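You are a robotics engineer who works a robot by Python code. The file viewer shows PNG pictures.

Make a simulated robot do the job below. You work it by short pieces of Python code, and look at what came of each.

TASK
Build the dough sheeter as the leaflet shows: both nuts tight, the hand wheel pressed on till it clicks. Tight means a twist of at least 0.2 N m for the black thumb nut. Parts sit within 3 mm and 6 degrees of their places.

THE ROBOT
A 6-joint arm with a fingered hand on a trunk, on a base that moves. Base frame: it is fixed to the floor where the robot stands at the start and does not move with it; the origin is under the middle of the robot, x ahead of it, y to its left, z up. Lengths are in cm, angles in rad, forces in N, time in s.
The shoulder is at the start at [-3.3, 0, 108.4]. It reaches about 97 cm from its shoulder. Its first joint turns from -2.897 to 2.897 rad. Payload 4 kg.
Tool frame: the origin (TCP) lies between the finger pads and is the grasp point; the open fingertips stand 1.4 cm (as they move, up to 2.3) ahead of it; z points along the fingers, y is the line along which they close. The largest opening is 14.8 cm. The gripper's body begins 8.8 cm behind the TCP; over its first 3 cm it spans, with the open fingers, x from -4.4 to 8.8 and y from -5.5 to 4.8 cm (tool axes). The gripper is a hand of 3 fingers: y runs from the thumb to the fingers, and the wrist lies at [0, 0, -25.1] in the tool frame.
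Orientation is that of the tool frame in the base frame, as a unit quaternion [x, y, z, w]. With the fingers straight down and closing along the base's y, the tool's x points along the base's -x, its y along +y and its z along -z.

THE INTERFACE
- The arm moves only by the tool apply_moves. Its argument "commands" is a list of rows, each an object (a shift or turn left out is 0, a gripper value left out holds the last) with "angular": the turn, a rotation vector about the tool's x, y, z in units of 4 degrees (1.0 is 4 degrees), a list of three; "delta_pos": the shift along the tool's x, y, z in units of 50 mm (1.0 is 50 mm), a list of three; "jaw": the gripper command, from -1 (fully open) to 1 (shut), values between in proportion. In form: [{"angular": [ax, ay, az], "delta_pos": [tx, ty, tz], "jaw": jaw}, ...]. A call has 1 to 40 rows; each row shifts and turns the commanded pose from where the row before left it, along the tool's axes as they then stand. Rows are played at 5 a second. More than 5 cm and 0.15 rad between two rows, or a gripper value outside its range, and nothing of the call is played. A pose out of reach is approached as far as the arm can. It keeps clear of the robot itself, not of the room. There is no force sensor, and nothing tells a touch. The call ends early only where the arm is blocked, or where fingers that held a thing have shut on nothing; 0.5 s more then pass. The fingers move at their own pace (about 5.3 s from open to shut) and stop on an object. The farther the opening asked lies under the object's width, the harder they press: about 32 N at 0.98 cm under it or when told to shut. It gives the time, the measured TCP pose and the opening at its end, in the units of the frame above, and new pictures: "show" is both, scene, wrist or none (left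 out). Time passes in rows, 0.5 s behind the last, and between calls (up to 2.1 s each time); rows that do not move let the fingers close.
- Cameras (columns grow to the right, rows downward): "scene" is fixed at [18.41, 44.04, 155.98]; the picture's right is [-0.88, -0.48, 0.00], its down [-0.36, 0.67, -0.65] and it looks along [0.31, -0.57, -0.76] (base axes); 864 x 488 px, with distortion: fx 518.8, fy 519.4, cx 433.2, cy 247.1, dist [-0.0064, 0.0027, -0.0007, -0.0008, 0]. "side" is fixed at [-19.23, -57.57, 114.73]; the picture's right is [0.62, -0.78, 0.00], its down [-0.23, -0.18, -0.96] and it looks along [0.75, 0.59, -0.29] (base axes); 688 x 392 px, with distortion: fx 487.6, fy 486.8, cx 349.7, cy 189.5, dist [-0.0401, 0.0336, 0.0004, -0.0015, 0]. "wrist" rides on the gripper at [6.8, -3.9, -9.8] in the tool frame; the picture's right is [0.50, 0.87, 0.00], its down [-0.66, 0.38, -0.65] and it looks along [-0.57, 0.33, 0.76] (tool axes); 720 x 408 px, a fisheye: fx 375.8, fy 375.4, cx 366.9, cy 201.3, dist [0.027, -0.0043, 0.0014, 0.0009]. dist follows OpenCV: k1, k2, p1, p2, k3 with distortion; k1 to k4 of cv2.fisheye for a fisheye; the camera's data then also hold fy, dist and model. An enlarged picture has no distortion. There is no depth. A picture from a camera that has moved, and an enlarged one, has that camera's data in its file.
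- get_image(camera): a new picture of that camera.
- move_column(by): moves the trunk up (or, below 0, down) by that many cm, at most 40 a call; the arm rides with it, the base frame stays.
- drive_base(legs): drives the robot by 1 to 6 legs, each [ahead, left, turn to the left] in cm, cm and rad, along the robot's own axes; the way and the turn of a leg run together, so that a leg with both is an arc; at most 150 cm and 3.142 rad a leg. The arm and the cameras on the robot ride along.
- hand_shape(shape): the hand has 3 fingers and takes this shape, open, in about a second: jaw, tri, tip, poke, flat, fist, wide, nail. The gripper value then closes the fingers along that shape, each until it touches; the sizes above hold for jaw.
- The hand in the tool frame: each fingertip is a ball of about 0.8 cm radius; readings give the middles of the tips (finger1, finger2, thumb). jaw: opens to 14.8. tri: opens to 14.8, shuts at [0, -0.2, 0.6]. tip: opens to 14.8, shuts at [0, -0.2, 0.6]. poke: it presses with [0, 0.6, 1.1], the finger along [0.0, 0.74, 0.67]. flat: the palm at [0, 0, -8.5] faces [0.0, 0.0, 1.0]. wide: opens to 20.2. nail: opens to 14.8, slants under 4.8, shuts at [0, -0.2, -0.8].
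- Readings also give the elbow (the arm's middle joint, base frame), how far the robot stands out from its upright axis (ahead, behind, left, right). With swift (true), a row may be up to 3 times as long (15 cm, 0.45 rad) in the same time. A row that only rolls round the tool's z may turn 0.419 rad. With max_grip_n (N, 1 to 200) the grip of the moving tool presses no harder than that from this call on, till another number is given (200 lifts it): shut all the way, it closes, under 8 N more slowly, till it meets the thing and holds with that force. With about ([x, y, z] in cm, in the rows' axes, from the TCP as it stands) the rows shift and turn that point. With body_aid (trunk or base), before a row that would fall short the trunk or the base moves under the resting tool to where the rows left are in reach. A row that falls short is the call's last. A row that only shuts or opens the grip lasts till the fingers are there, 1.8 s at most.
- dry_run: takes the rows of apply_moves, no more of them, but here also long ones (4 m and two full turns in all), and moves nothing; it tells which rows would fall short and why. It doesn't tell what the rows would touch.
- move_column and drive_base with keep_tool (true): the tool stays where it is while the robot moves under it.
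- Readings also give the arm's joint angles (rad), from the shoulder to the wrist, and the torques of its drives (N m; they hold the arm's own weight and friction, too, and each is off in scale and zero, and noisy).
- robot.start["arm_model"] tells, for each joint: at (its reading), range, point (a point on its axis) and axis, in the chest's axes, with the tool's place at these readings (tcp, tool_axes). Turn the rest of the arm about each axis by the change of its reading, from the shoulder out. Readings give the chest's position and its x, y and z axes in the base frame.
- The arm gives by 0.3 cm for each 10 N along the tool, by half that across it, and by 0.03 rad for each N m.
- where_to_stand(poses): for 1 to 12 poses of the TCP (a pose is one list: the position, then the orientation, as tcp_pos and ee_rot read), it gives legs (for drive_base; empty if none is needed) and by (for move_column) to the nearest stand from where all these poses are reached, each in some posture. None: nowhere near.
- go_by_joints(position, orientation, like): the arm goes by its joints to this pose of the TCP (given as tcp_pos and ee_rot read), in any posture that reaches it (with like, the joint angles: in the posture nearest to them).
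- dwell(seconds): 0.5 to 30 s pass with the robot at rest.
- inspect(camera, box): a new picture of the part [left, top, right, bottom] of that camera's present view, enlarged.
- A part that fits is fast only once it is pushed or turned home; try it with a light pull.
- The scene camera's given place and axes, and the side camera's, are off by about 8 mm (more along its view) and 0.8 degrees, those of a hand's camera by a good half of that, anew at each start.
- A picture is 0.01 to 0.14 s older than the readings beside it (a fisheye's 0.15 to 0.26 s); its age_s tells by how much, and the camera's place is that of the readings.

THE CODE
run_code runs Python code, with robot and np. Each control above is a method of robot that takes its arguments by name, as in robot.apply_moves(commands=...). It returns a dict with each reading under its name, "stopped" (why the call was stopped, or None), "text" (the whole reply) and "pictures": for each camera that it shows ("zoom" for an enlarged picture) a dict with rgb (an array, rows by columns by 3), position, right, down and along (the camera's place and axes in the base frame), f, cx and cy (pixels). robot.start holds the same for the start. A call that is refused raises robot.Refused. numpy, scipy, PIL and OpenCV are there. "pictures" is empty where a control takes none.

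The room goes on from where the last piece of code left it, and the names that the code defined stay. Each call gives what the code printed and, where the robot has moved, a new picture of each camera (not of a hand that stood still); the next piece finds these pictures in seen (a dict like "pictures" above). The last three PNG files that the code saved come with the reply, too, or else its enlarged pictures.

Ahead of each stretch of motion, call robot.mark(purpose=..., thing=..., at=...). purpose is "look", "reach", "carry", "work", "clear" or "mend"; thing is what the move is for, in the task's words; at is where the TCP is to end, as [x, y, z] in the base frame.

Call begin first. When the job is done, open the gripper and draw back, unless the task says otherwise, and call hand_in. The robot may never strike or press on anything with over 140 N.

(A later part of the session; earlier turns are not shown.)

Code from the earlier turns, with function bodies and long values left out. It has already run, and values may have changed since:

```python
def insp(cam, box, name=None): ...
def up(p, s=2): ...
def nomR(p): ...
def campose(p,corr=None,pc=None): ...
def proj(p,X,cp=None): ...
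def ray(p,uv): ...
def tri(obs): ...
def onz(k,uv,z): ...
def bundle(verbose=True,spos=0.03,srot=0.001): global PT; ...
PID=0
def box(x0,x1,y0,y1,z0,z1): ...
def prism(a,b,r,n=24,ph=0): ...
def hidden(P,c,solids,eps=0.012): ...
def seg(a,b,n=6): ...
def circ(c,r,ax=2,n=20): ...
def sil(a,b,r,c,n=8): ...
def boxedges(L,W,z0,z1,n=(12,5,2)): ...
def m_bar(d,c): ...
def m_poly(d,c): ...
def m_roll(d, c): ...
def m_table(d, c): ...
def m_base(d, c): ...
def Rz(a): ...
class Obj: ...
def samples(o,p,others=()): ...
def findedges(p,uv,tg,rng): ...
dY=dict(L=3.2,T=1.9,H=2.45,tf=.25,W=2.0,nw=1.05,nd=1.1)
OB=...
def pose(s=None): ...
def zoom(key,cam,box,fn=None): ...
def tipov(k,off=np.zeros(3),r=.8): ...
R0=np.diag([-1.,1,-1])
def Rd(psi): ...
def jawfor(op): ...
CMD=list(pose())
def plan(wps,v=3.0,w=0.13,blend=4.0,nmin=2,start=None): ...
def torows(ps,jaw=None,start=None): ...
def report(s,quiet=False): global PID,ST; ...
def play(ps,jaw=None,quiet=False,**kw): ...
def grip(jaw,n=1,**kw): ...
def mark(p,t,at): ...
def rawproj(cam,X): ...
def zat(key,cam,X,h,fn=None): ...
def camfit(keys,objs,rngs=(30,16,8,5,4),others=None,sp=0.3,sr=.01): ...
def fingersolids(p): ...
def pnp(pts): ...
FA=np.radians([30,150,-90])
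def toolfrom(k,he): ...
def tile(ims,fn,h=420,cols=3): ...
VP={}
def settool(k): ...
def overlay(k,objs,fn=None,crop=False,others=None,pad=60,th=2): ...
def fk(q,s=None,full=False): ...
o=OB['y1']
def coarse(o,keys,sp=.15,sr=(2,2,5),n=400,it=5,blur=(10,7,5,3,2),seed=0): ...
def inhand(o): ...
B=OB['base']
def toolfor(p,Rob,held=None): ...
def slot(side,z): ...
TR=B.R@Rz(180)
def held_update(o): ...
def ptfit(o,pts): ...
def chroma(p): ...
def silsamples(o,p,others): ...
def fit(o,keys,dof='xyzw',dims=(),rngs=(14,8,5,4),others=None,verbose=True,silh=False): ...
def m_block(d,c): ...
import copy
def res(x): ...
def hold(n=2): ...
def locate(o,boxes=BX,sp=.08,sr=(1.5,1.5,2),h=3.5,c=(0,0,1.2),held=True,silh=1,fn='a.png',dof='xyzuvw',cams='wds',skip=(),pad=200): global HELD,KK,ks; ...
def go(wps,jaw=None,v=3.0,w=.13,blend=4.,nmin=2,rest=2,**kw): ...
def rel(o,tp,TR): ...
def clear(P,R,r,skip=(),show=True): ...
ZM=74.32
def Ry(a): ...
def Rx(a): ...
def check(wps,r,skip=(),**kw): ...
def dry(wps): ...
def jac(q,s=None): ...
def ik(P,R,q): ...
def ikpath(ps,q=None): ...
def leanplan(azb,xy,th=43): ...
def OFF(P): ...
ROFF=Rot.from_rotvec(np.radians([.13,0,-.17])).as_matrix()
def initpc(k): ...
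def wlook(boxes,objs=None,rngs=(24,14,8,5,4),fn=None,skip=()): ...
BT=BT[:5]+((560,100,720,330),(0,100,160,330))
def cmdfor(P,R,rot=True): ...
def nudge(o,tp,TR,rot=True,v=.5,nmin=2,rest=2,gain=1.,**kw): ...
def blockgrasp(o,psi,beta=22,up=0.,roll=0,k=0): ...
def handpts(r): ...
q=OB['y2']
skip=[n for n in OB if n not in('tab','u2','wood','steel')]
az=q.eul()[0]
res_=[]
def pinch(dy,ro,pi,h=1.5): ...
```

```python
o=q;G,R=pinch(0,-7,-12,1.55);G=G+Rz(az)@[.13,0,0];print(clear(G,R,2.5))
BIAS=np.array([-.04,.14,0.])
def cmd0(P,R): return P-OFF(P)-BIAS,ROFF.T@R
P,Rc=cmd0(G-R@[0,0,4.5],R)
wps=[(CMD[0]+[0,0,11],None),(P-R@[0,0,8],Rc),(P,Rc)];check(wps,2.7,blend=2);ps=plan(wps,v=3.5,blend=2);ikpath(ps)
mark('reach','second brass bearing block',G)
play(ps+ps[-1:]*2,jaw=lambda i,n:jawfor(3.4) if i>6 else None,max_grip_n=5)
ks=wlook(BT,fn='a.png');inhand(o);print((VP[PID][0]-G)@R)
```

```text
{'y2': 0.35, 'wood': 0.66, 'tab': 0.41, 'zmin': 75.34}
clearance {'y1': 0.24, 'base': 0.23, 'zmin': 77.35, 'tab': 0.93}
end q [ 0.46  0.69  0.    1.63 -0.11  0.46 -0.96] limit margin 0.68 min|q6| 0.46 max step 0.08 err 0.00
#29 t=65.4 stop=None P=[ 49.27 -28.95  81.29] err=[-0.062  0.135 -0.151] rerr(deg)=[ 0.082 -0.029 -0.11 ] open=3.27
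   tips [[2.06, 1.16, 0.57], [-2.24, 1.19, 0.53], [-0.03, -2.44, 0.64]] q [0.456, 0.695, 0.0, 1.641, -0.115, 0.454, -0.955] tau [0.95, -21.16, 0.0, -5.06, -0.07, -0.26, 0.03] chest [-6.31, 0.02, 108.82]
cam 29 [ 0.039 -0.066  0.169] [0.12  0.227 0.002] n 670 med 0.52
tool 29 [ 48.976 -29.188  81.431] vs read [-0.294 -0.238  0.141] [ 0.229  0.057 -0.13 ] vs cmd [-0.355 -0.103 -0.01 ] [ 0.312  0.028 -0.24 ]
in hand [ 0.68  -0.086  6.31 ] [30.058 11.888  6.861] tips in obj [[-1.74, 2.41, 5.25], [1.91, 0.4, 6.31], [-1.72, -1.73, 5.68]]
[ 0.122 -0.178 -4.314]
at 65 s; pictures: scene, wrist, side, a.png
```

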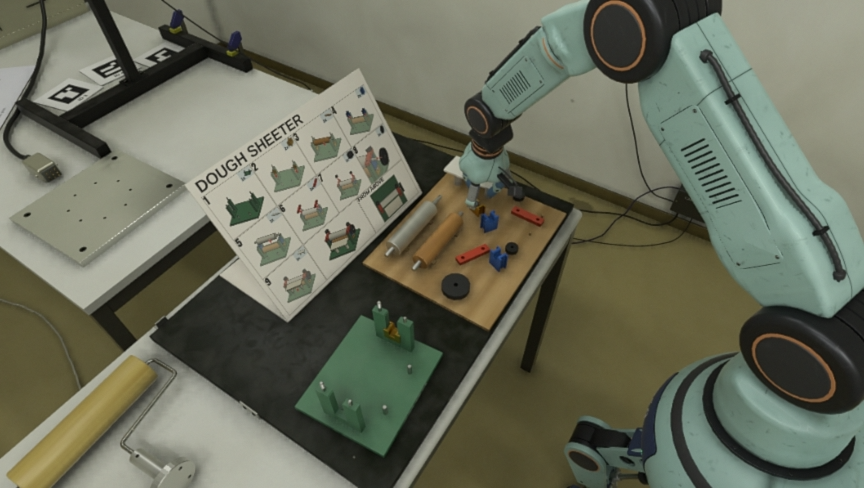

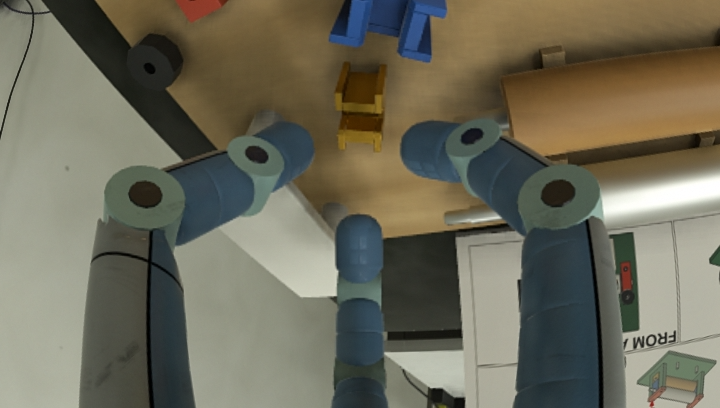

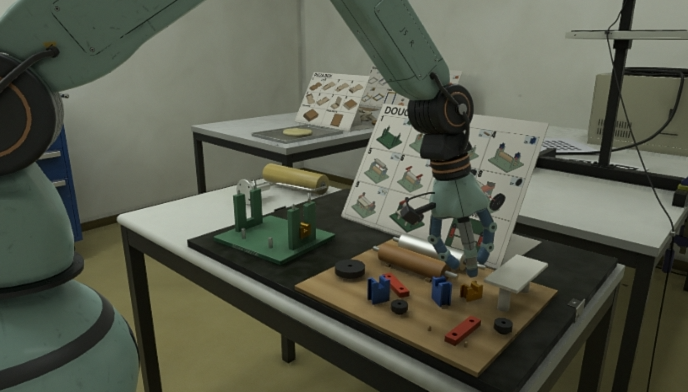

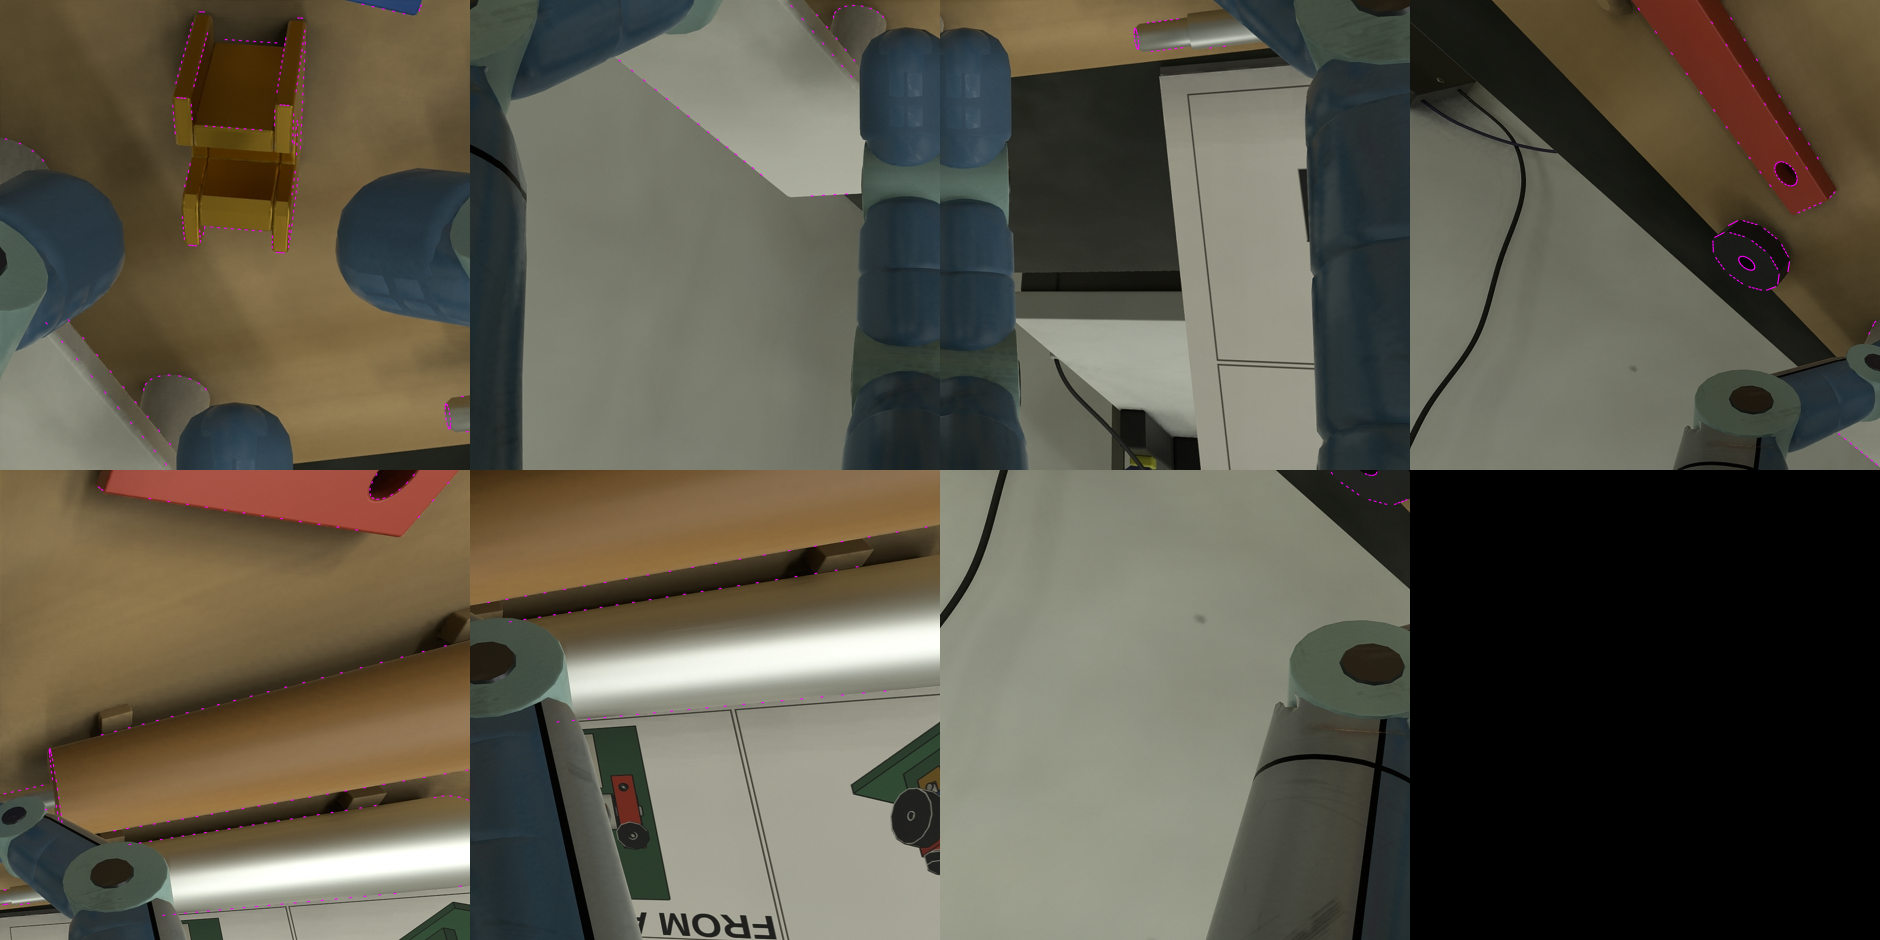

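```python
P,Rc=cmdfor(G+R@[.05,-.07,0],R)
go([(P,Rc)],v=1.2,rest=0)
play(hold(6),jaw=1,max_grip_n=5)
locate(o,boxes=BT,held=False,sp=.2,sr=(4,4,4))
zat('dt','side',OB['tab'].p+[0,0,3],7);T2=copy.deepcopy(OB['tab']);fit(T2,['dt']+ks,others=[x for n,x in OB.items() if n!='tab']);print(OB['tab'])
```

```text
#30 t=67.1 stop=None P=[ 49.98 -29.85  77.17] err=[-0.069  0.088 -0.1  ] rerr(deg)=[ 0.104 -0.062 -0.237] open=3.27
   tips [[2.06, 1.16, 0.57], [-2.24, 1.19, 0.53], [-0.03, -2.44, 0.64]] q [0.456, 0.796, 0.0, 1.578, -0.126, 0.414, -0.944] tau [1.12, -21.61, 0.53, -5.32, -0.07, -0.28, -0.02] chest [-6.31, 0.02, 108.81]
#31 t=69.2 stop=None P=[ 49.96 -29.84  77.19] err=[-0.089  0.098 -0.08 ] rerr(deg)=[ 0.304  0.107 -0.085] open=1.55
   tips [[1.35, 0.87, 0.54], [-1.14, 0.62, 0.34], [0.01, -1.44, 0.69]] q [0.457, 0.794, 0.0, 1.578, -0.126, 0.414, -0.946] tau [1.3, -21.36, 0.0, -5.0, -0.02, -0.19, -0.07] chest [-6.31, 0.02, 108.81]
cam 31 [-0.01  -0.071  0.258] [ 0.03   0.177 -0.057] n 421 med 0.54
tool 31 [ 49.816 -29.97   77.393] vs read [-0.144 -0.13   0.203] [ 0.16  -0.053 -0.251] vs cmd [-0.234 -0.032  0.123] [ 0.464  0.053 -0.336]
p [ 49.2   -29.831  75.174] yaw,pitch,roll [-27.606   0.342  -4.821] {} n 136 med 0.87 sd [0.01  0.009 0.007 0.006 0.007 0.003]
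in hand [ 0.98  -0.423  2.045] [28.225 12.458  1.682] tips in obj [[-0.05, 1.36, 1.49], [1.94, -0.02, 2.18], [0.07, -1.31, 1.44]]
p [ 53.264 -35.721  75.131] yaw,pitch,roll [-3.596  0.     0.   ] {} n 190 med 0.49 sd [0.019 0.007 0.006 0.002]
p [ 53.258 -35.72   75.133] yaw,pitch,roll [-3.646  0.     0.   ]
at 69 s; pictures: scene, wrist, side, a.png
```

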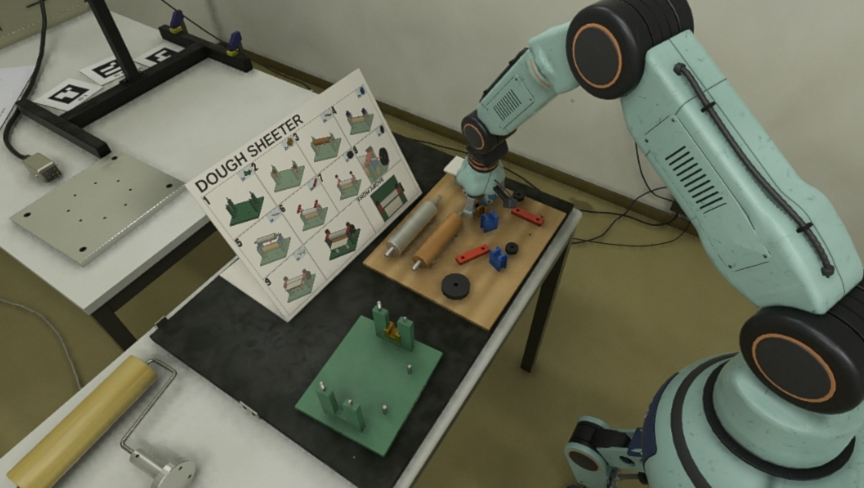

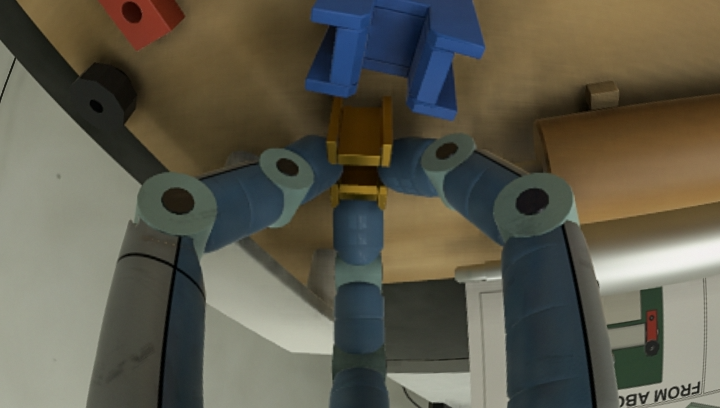

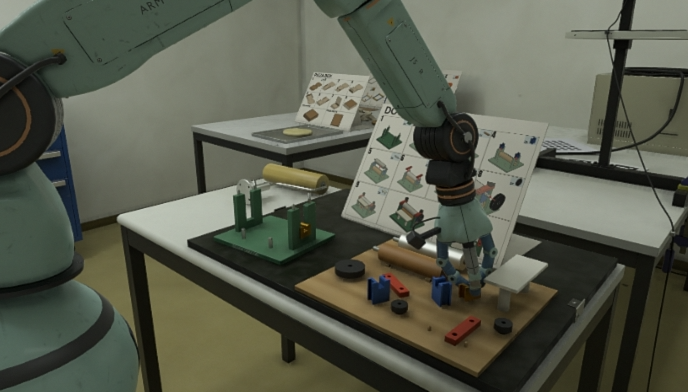

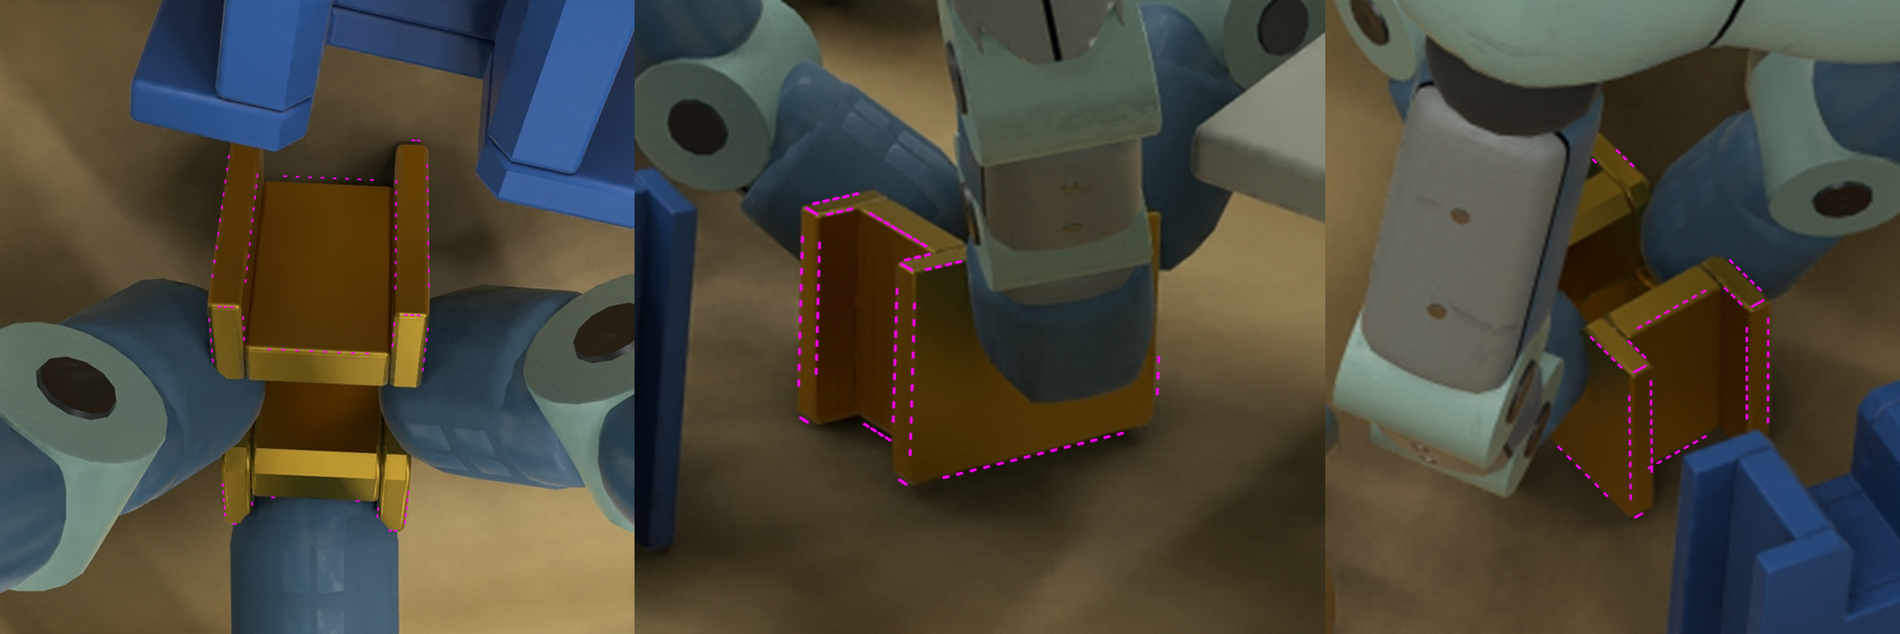

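```python
tp=np.array([41.3,-1.3,ZM+.55]);TR2=Rz(-30);P,Rc=cmdfor(*toolfor(tp,TR2))
print(clear(*blockgrasp(Obj(m_block,dY,tp-[0,0,.55]),-30,22,.25),2.8,['y2']))
wps=[(CMD[0]-CMD[1]@[0,0,7.5],None),(P+[1,-3,7],Rc),(P,Rc)];check(wps,1.6,['y2'],blend=3);ikpath(plan(wps,v=2.6,blend=3))
mark('carry','second brass bearing block',P)
go(wps,v=2.6,blend=3)
locate(o,boxes=BT,sp=.15,sr=(4,4,2))
```

```text
{'zmin': 74.4}
clearance {'wood': 0.8, 'tab': 0.4, 'zmin': 75.45}
end q [-0.05  0.57  0.    2.13 -0.97  0.19  0.43] limit margin 0.43 min|q6| 0.19 max step 0.19 err 0.01
#32 t=73.3 stop=None P=[42.04 -1.19 76.8 ] err=[ 0.054  0.215 -0.175] rerr(deg)=[0.047 0.06  0.153] open=1.22
   tips [[1.22, 0.87, 0.67], [-0.94, 0.66, 0.48], [0.05, -1.36, 0.57]] q [-0.058, 0.578, 0.0, 2.129, -1.0, 0.19, 0.466] tau [-0.43, -18.03, 0.02, -2.82, 0.02, -0.02, -0.03] chest [-6.31, 0.02, 108.81]
cam 32 [ 0.306 -0.205  0.3  ] [-0.052  0.091  0.033] n 1084 med 0.58
tool 32 [41.949 -1.552 77.005] vs read [-0.091 -0.362  0.205] [-0.005 -0.058 -0.101] vs cmd [-0.037 -0.147  0.03 ] [0.042 0.002 0.052]
p [41.483 -1.32  74.651] yaw,pitch,roll [-28.404  -3.028  -2.204] {} n 141 med 0.73 sd [0.01  0.009 0.008 0.006 0.008 0.003]
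in hand [ 0.928 -0.436  2.181] [29.348  9.641  0.069] tips in obj [[0.13, 1.28, 1.55], [1.85, 0.04, 2.04], [0.04, -1.23, 1.64]]
at 73 s; pictures: scene, wrist, side, a.png
```

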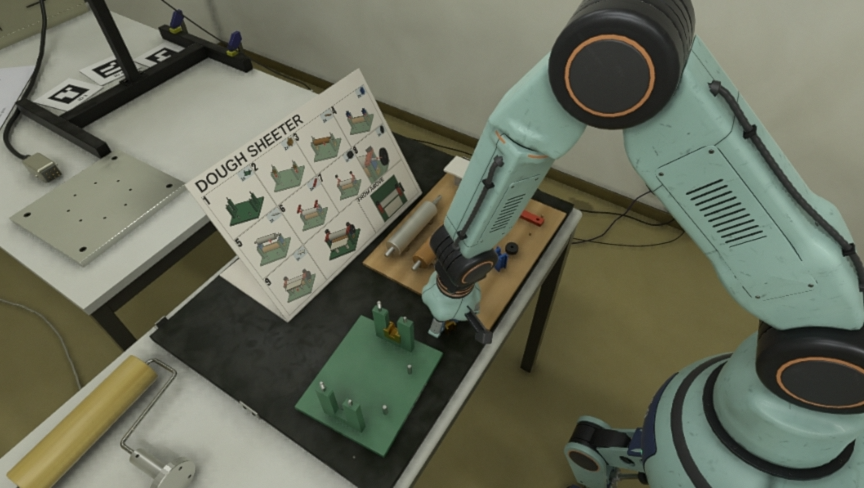

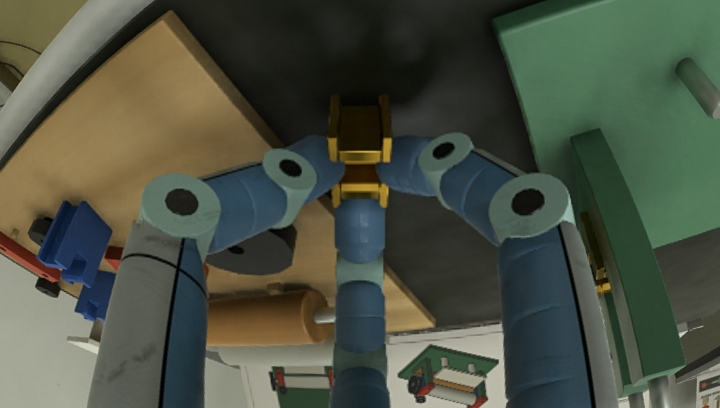

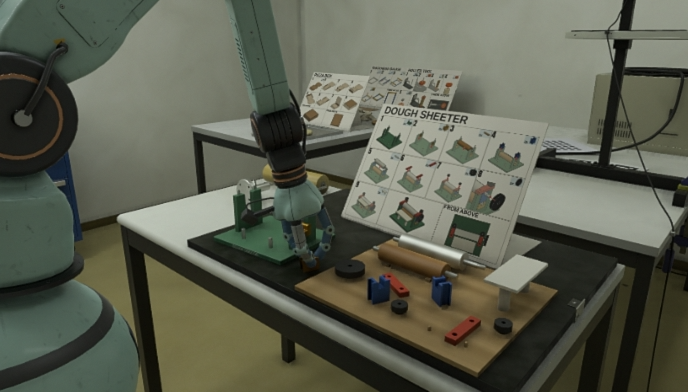

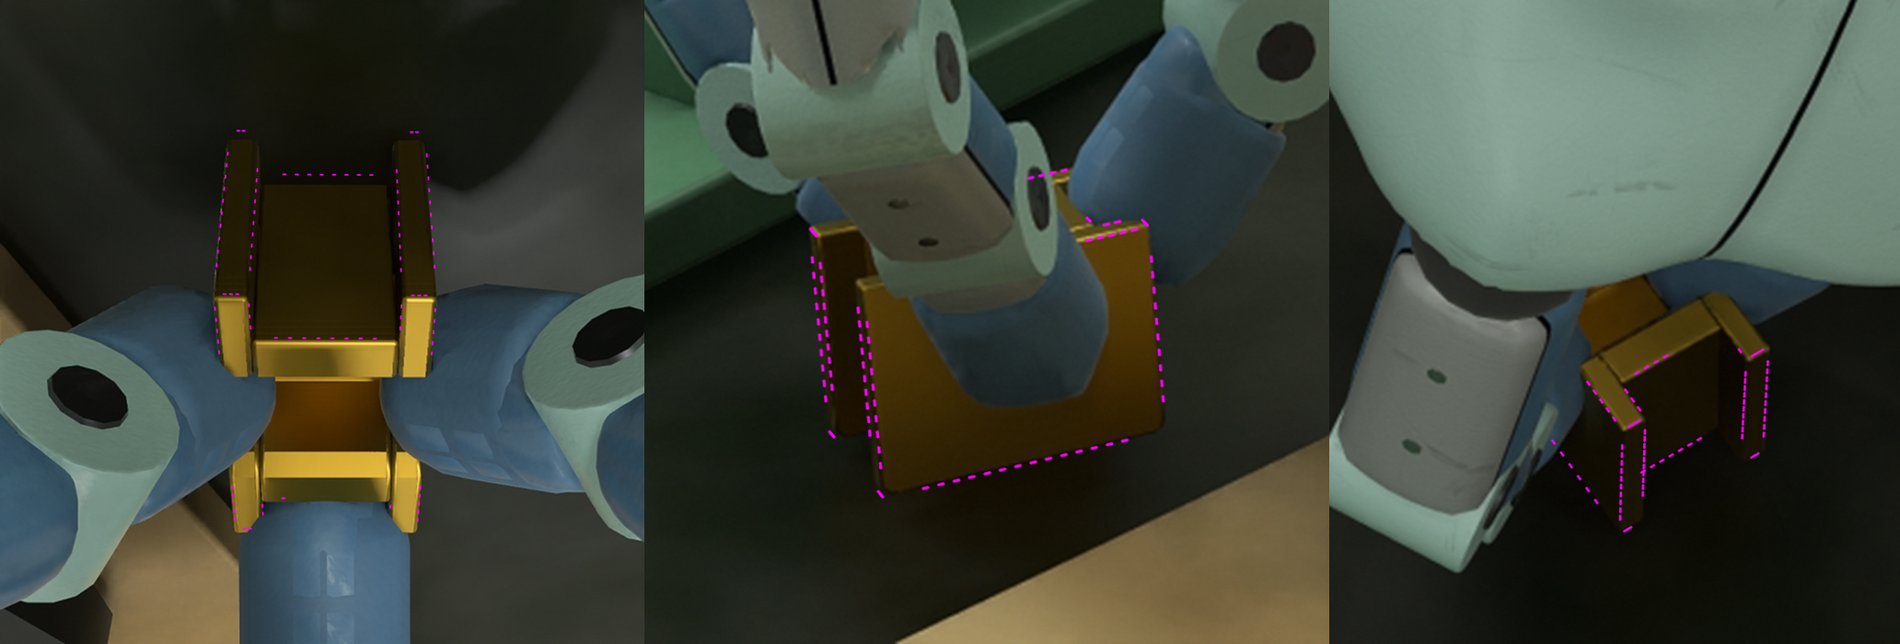

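```python
yaw=o.eul()[0];tp=np.r_[o.p[:2],ZM+.02]
nudge(o,tp,Rz(yaw),rest=0,w=.05)
play(hold(1),jaw=jawfor(3.9))
o.p=tp;o.R=Rz(yaw)
zat('dg','side',o.p+[0,0,1.2],3.5);zat('sg','scene',o.p+[0,0,1.2],3.5);coarse(o,['dg','sg'],sp=.1,sr=(.2,.2,2));o.R=Rz(o.eul()[0]);fit(o,['dg','sg'],'xyzw',rngs=(10,6),silh=1)
tile([overlay(k,[o],crop=True,pad=100) for k in ['dg','sg']],'b.png',500)
G,R=blockgrasp(o,o.eul()[0],22,.25);P,Rc=cmdfor(G,R);G1,R1=blockgrasp(o,o.eul()[0]-14,7,.35);P1,R1=cmdfor(G1+o.R@[.6,-.15,0],R1)
wps=[(P1,R1),(P,Rc)];check(wps,2.8,blend=1);ikpath(plan(wps,v=1,w=.09,blend=1));
```

```text
#33 t=74.4 stop=None P=[42.09 -1.36 76.43] err=[ 0.038  0.182 -0.202] rerr(deg)=[ 0.089 -0.153 -0.057] open=1.22
   tips [[1.22, 0.87, 0.67], [-0.94, 0.66, 0.48], [0.05, -1.36, 0.57]] q [-0.016, 0.585, 0.0, 2.107, -0.552, 0.161, -0.005] tau [-0.34, -17.48, -0.06, -3.25, -0.25, -0.03, 0.2] chest [-6.3, 0.03, 108.81]
#34 t=75.5 stop=None P=[42.08 -1.37 76.44] err=[ 0.028  0.172 -0.192] rerr(deg)=[ 0.089 -0.153 -0.057] open=3.94
   tips [[2.41, 1.42, 0.6], [-2.3, 1.33, 0.57], [0.0, -2.86, 0.58]] q [-0.016, 0.585, 0.0, 2.107, -0.55, 0.161, -0.007] tau [-0.33, -17.36, 0.16, -3.26, 0.05, -0.06, 0.0] chest [-6.3, 0.02, 108.81]
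p [41.475 -1.296 74.341] yaw,pitch,roll [-29.743   0.      0.   ] {} n 83 med 0.96 sd [0.01  0.009 0.014 0.012]
clearance {'y2': 0.46, 'zmin': 74.42}
end q [ 0.1   0.78  0.    1.65  0.21  0.92 -1.31] limit margin 0.46 min|q6| 0.16 max step 0.26 err 0.01
at 76 s; pictures: scene, wrist, side, b.png
```

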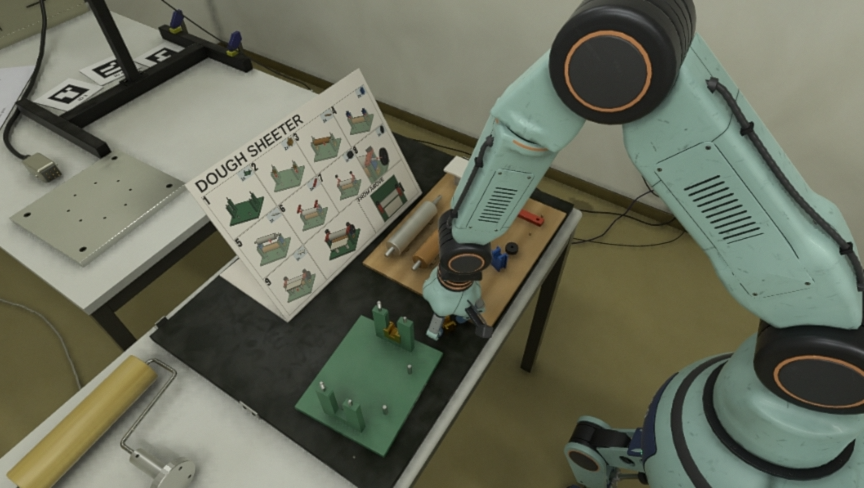

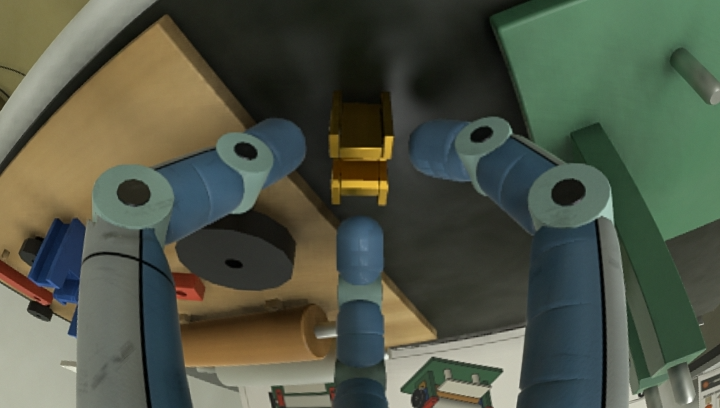

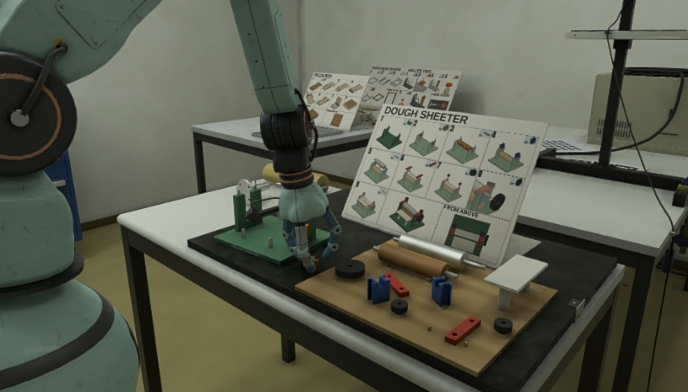

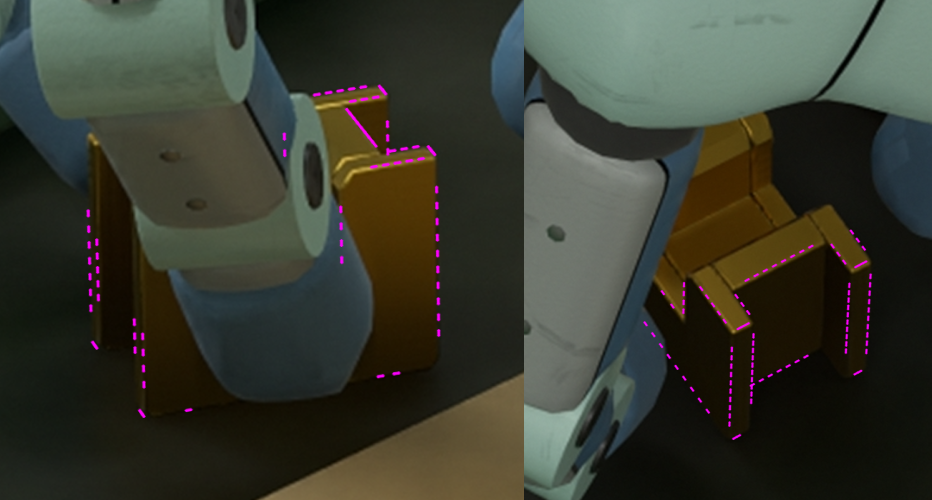

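```python
mark('reach','second brass bearing block',G)
go(wps,v=1,w=.09,blend=1)
locate(o,boxes=BT,held=False,sp=0,dof='xyzw');print((VP[PID][0]-blockgrasp(o,o.eul()[0])[0])@o.R)
```

```text
#35 t=78.2 stop=None P=[42.02 -0.51 76.47] err=[-0.005  0.19  -0.213] rerr(deg)=[ 0.023  0.092 -0.191] open=3.94
   tips [[2.41, 1.42, 0.6], [-2.25, 1.34, 0.68], [0.0, -2.86, 0.58]] q [0.096, 0.78, 0.0, 1.653, 0.218, 0.911, -1.311] tau [0.01, -21.02, -0.08, -3.86, 0.13, 0.42, 0.03] chest [-6.31, 0.02, 108.81]
cam 35 [-0.061 -0.264  0.129] [ 0.036 -0.076 -0.088] n 302 med 0.52
tool 35 [41.843 -0.858 76.748] vs read [-0.177 -0.348  0.278] [ 0.26  -0.144 -0.187] vs cmd [-0.182 -0.158  0.065] [ 0.284 -0.051 -0.377]
p [41.481 -1.323 74.322] yaw,pitch,roll [-30.031   0.      0.   ] {} n 178 med 1.12 sd [0.004 0.003 0.009 0.003]
in hand [-0.838 -0.594  2.276] [  0.153 -22.074  -0.293] tips in obj [[-2.38, 2.01, 2.78], [1.91, 1.93, 0.96], [-0.15, -2.27, 1.88]]
[-0.145 -0.056  0.305]
at 78 s; pictures: scene, wrist, side, a.png
```

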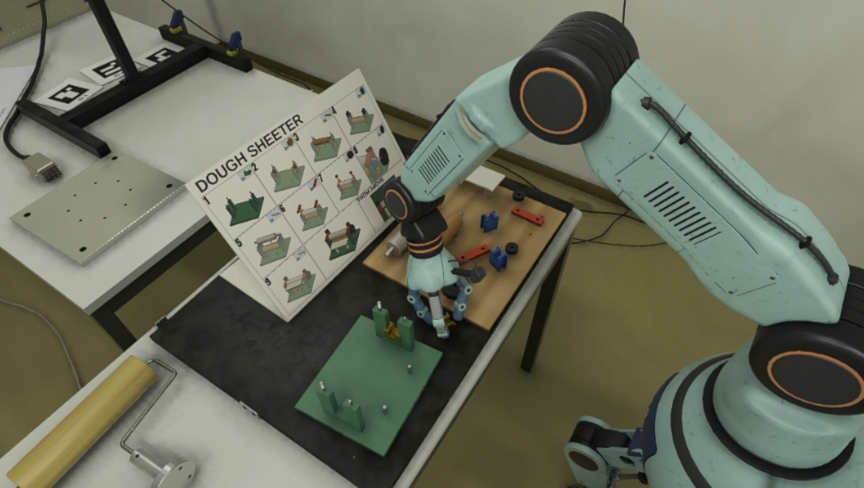

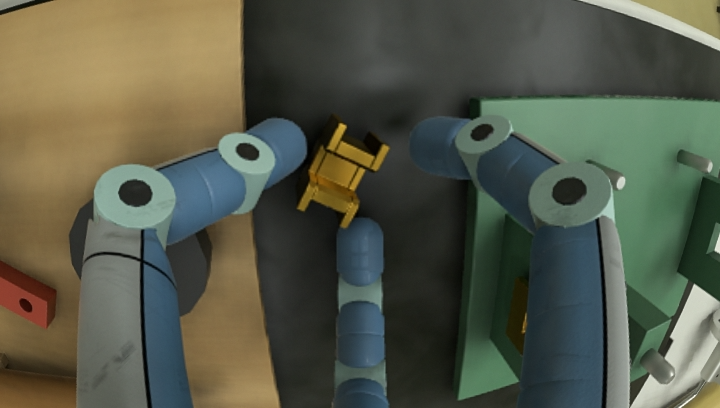

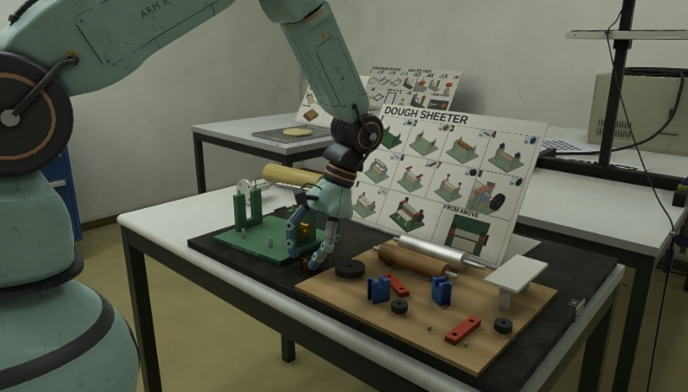

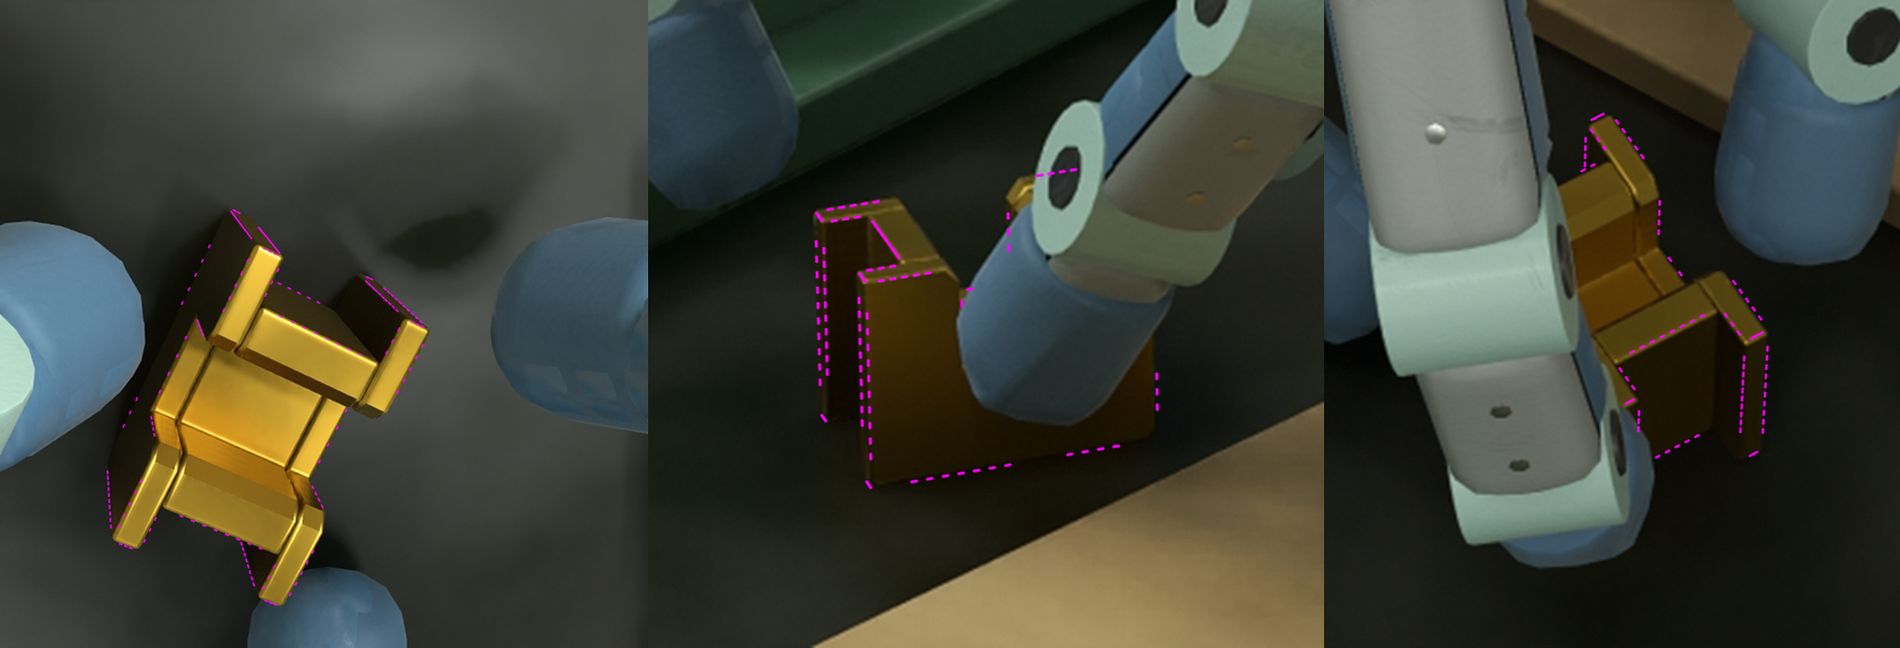

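```python
c=CMD[0].copy();d=o.R@[.07,.06,0]
play([(c+d-[0,0,.2],CMD[1])]+[(c+d-[0,0,.3],CMD[1])]*8,jaw=1,max_grip_n=5)
mark('carry','second brass bearing block',slot(1,4))
go([(CMD[0]+[0,0,.8],None)],v=.5,rest=2)
o.p=o.p+[0,0,.8];o.R=Rz(3)@o.R
locate(o,boxes=BT,held=False,sp=.2,sr=(4,4,8))
```

```text
#36 t=80.1 stop=None P=[41.98 -0.47 76.24] err=[-0.136  0.213 -0.143] rerr(deg)=[ 0.023  0.092 -0.191] open=2.27
   tips [[1.46, 1.03, 0.58], [-1.46, 0.87, 0.53], [0.03, -1.91, 0.58]] q [0.096, 0.787, 0.0, 1.649, 0.218, 0.908, -1.311] tau [0.06, -21.2, 0.12, -4.28, 0.06, 0.45, -0.01] chest [-6.3, 0.02, 108.81]
#37 t=81.4 stop=None P=[42.15 -0.66 77.06] err=[ 0.034  0.023 -0.123] rerr(deg)=[ 0.132  0.063 -0.212] open=2.25
   tips [[1.5, 0.89, 0.48], [-1.61, 0.85, 0.52], [0.03, -1.91, 0.58]] q [0.098, 0.771, 0.0, 1.651, 0.216, 0.922, -1.309] tau [0.15, -20.73, 0.15, -4.33, 0.12, 0.54, -0.03] chest [-6.3, 0.02, 108.81]
cam 37 [ 0.051 -0.138  0.124] [-0.013 -0.038 -0.085] n 342 med 0.53
tool 37 [41.959 -0.936 77.267] vs read [-0.191 -0.276  0.207] [ 0.144 -0.179 -0.198] vs cmd [-0.157 -0.253  0.084] [ 0.276 -0.116 -0.41 ]
p [41.579 -1.448 75.089] yaw,pitch,roll [-31.197  -0.514   0.066] {} n 147 med 0.95 sd [0.009 0.009 0.01  0.005 0.005 0.003]
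in hand [-0.75  -0.644  2.043] [ -1.072 -22.53    0.206] tips in obj [[-1.51, 1.5, 2.31], [1.35, 1.51, 1.08], [-0.14, -1.27, 1.65]]
at 81 s; pictures: scene, wrist, side, a.png
```

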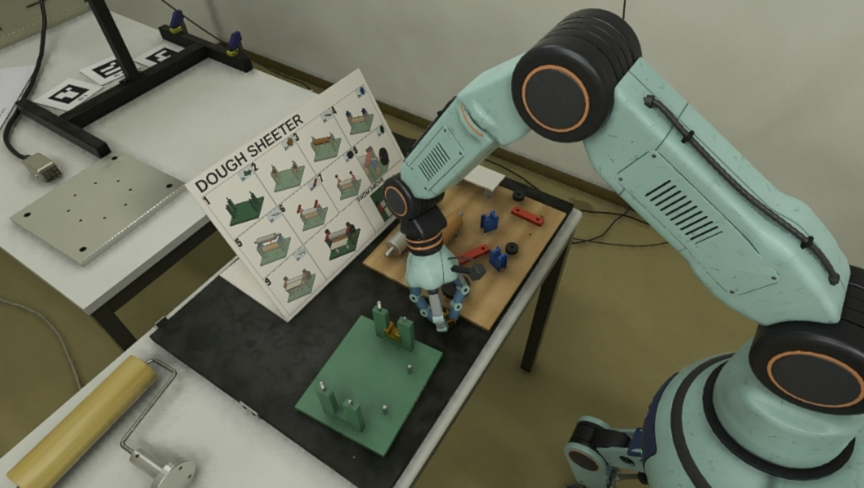

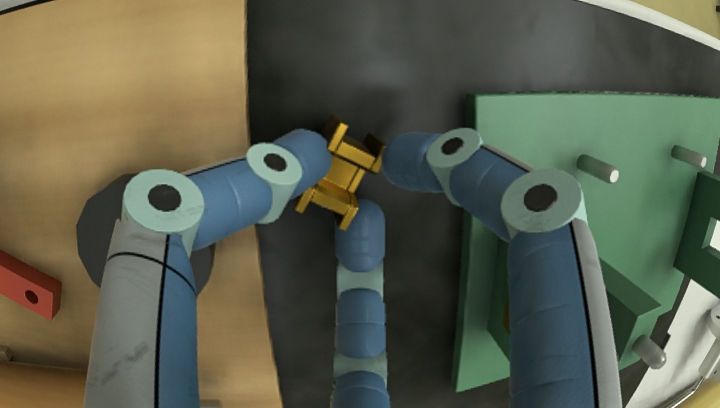

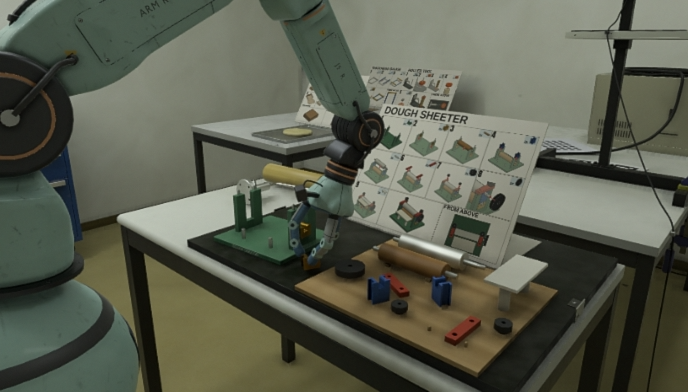

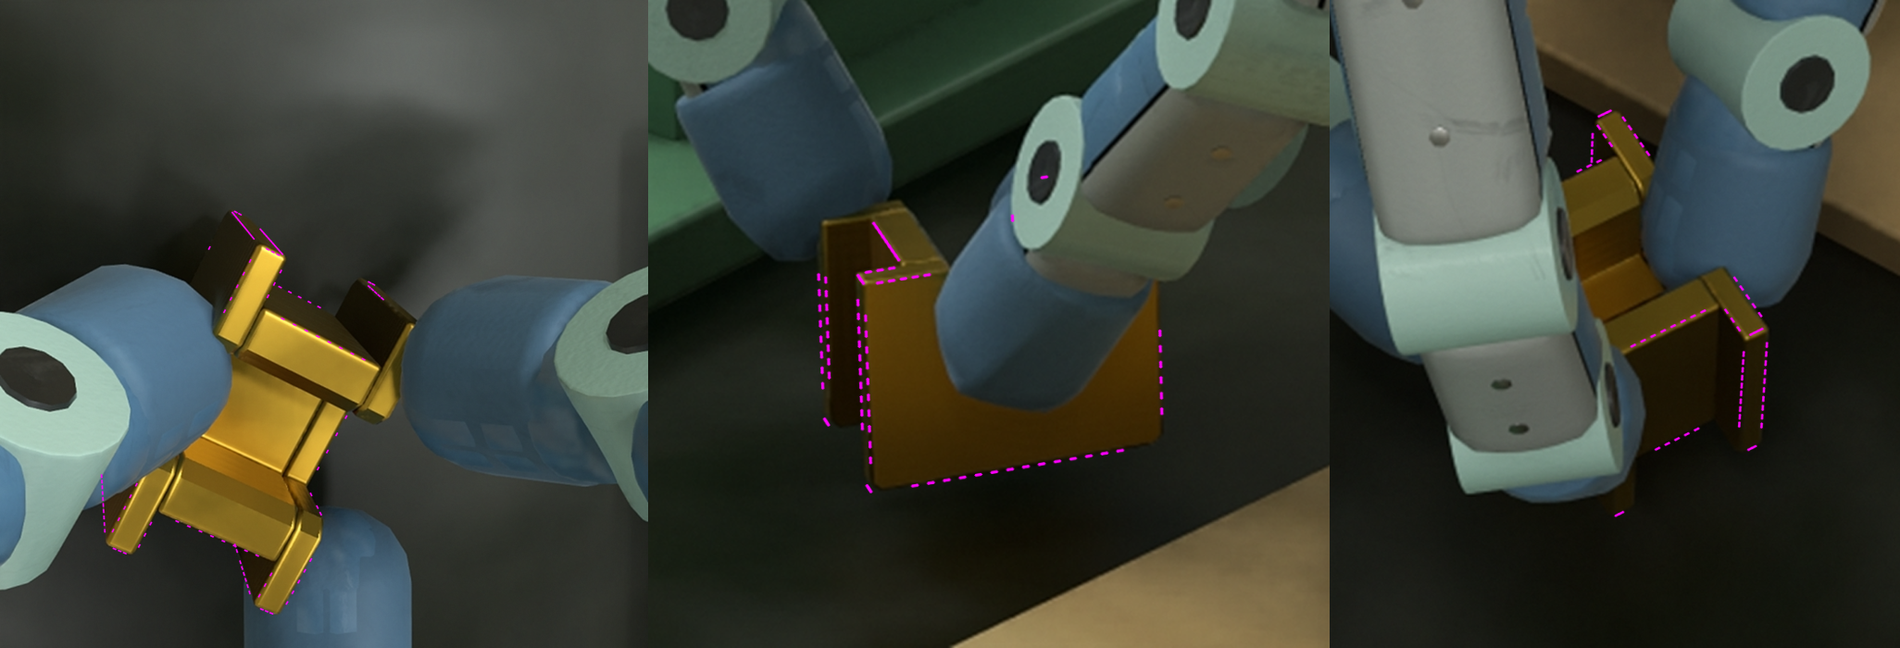

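```python
TR=B.R.copy()
tp=slot(1,B.d['H']+.7);P,R=cmdfor(*toolfor(tp,TR))
wps=[(CMD[0]+[.5,0,12],Rz(12)@CMD[1]),(P+[0,0,3.2],R),(P,R)];check(wps,1.9,['y2'],blend=2);ikpath(plan(wps,v=2.4,blend=2))
go(wps,v=2.4,blend=2,rest=3)
BLL=((270,40,450,240),(130,0,330,140),(0,0,170,200),(280,0,440,120),(170,180,350,380))
locate(o,boxes=BLL);rel(o,slot(1,B.d['H']),TR);
```

```text
clearance {'zmin': 75.5, 'base': 0.89}
end q [-0.38  0.86  0.    1.13  0.07  1.38 -1.26] limit margin 0.59 min|q6| 0.92 max step 0.08 err 0.00
#38 t=85.9 stop=None P=[47.5  23.34 86.28] err=[ 0.042  0.071 -0.257] rerr(deg)=[ 0.045 -0.036 -0.21 ] open=2.25
   tips [[1.5, 0.89, 0.48], [-1.61, 0.85, 0.52], [0.03, -1.91, 0.58]] q [-0.38, 0.862, 0.0, 1.127, 0.068, 1.375, -1.258] tau [-1.85, -24.14, 0.12, -6.06, 0.17, 0.42, -0.02] chest [-6.3, 0.02, 108.81]
cam 38 [ 0.056 -0.276  0.196] [ 0.003  0.061 -0.022] n 401 med 0.78
tool 38 [47.294 22.784 86.561] vs read [-0.206 -0.556  0.281] [ 0.183  0.116 -0.111] vs cmd [-0.164 -0.485  0.023] [ 0.228  0.08  -0.321]
p [47.237 22.146 84.369] yaw,pitch,roll [ 1.771  0.165 -0.087] {} n 145 med 1.1 sd [0.007 0.012 0.009 0.007 0.004 0.003]
in hand [-0.766 -0.641  2.053] [ -1.006 -22.563   0.135] tips in obj [[-1.51, 1.5, 2.33], [1.34, 1.51, 1.1], [-0.15, -1.28, 1.66]]
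off target [ 0.028 -0.078  0.624] deg [-0.087  0.164  0.15 ]
at 86 s; pictures: scene, wrist, side, a.png
```

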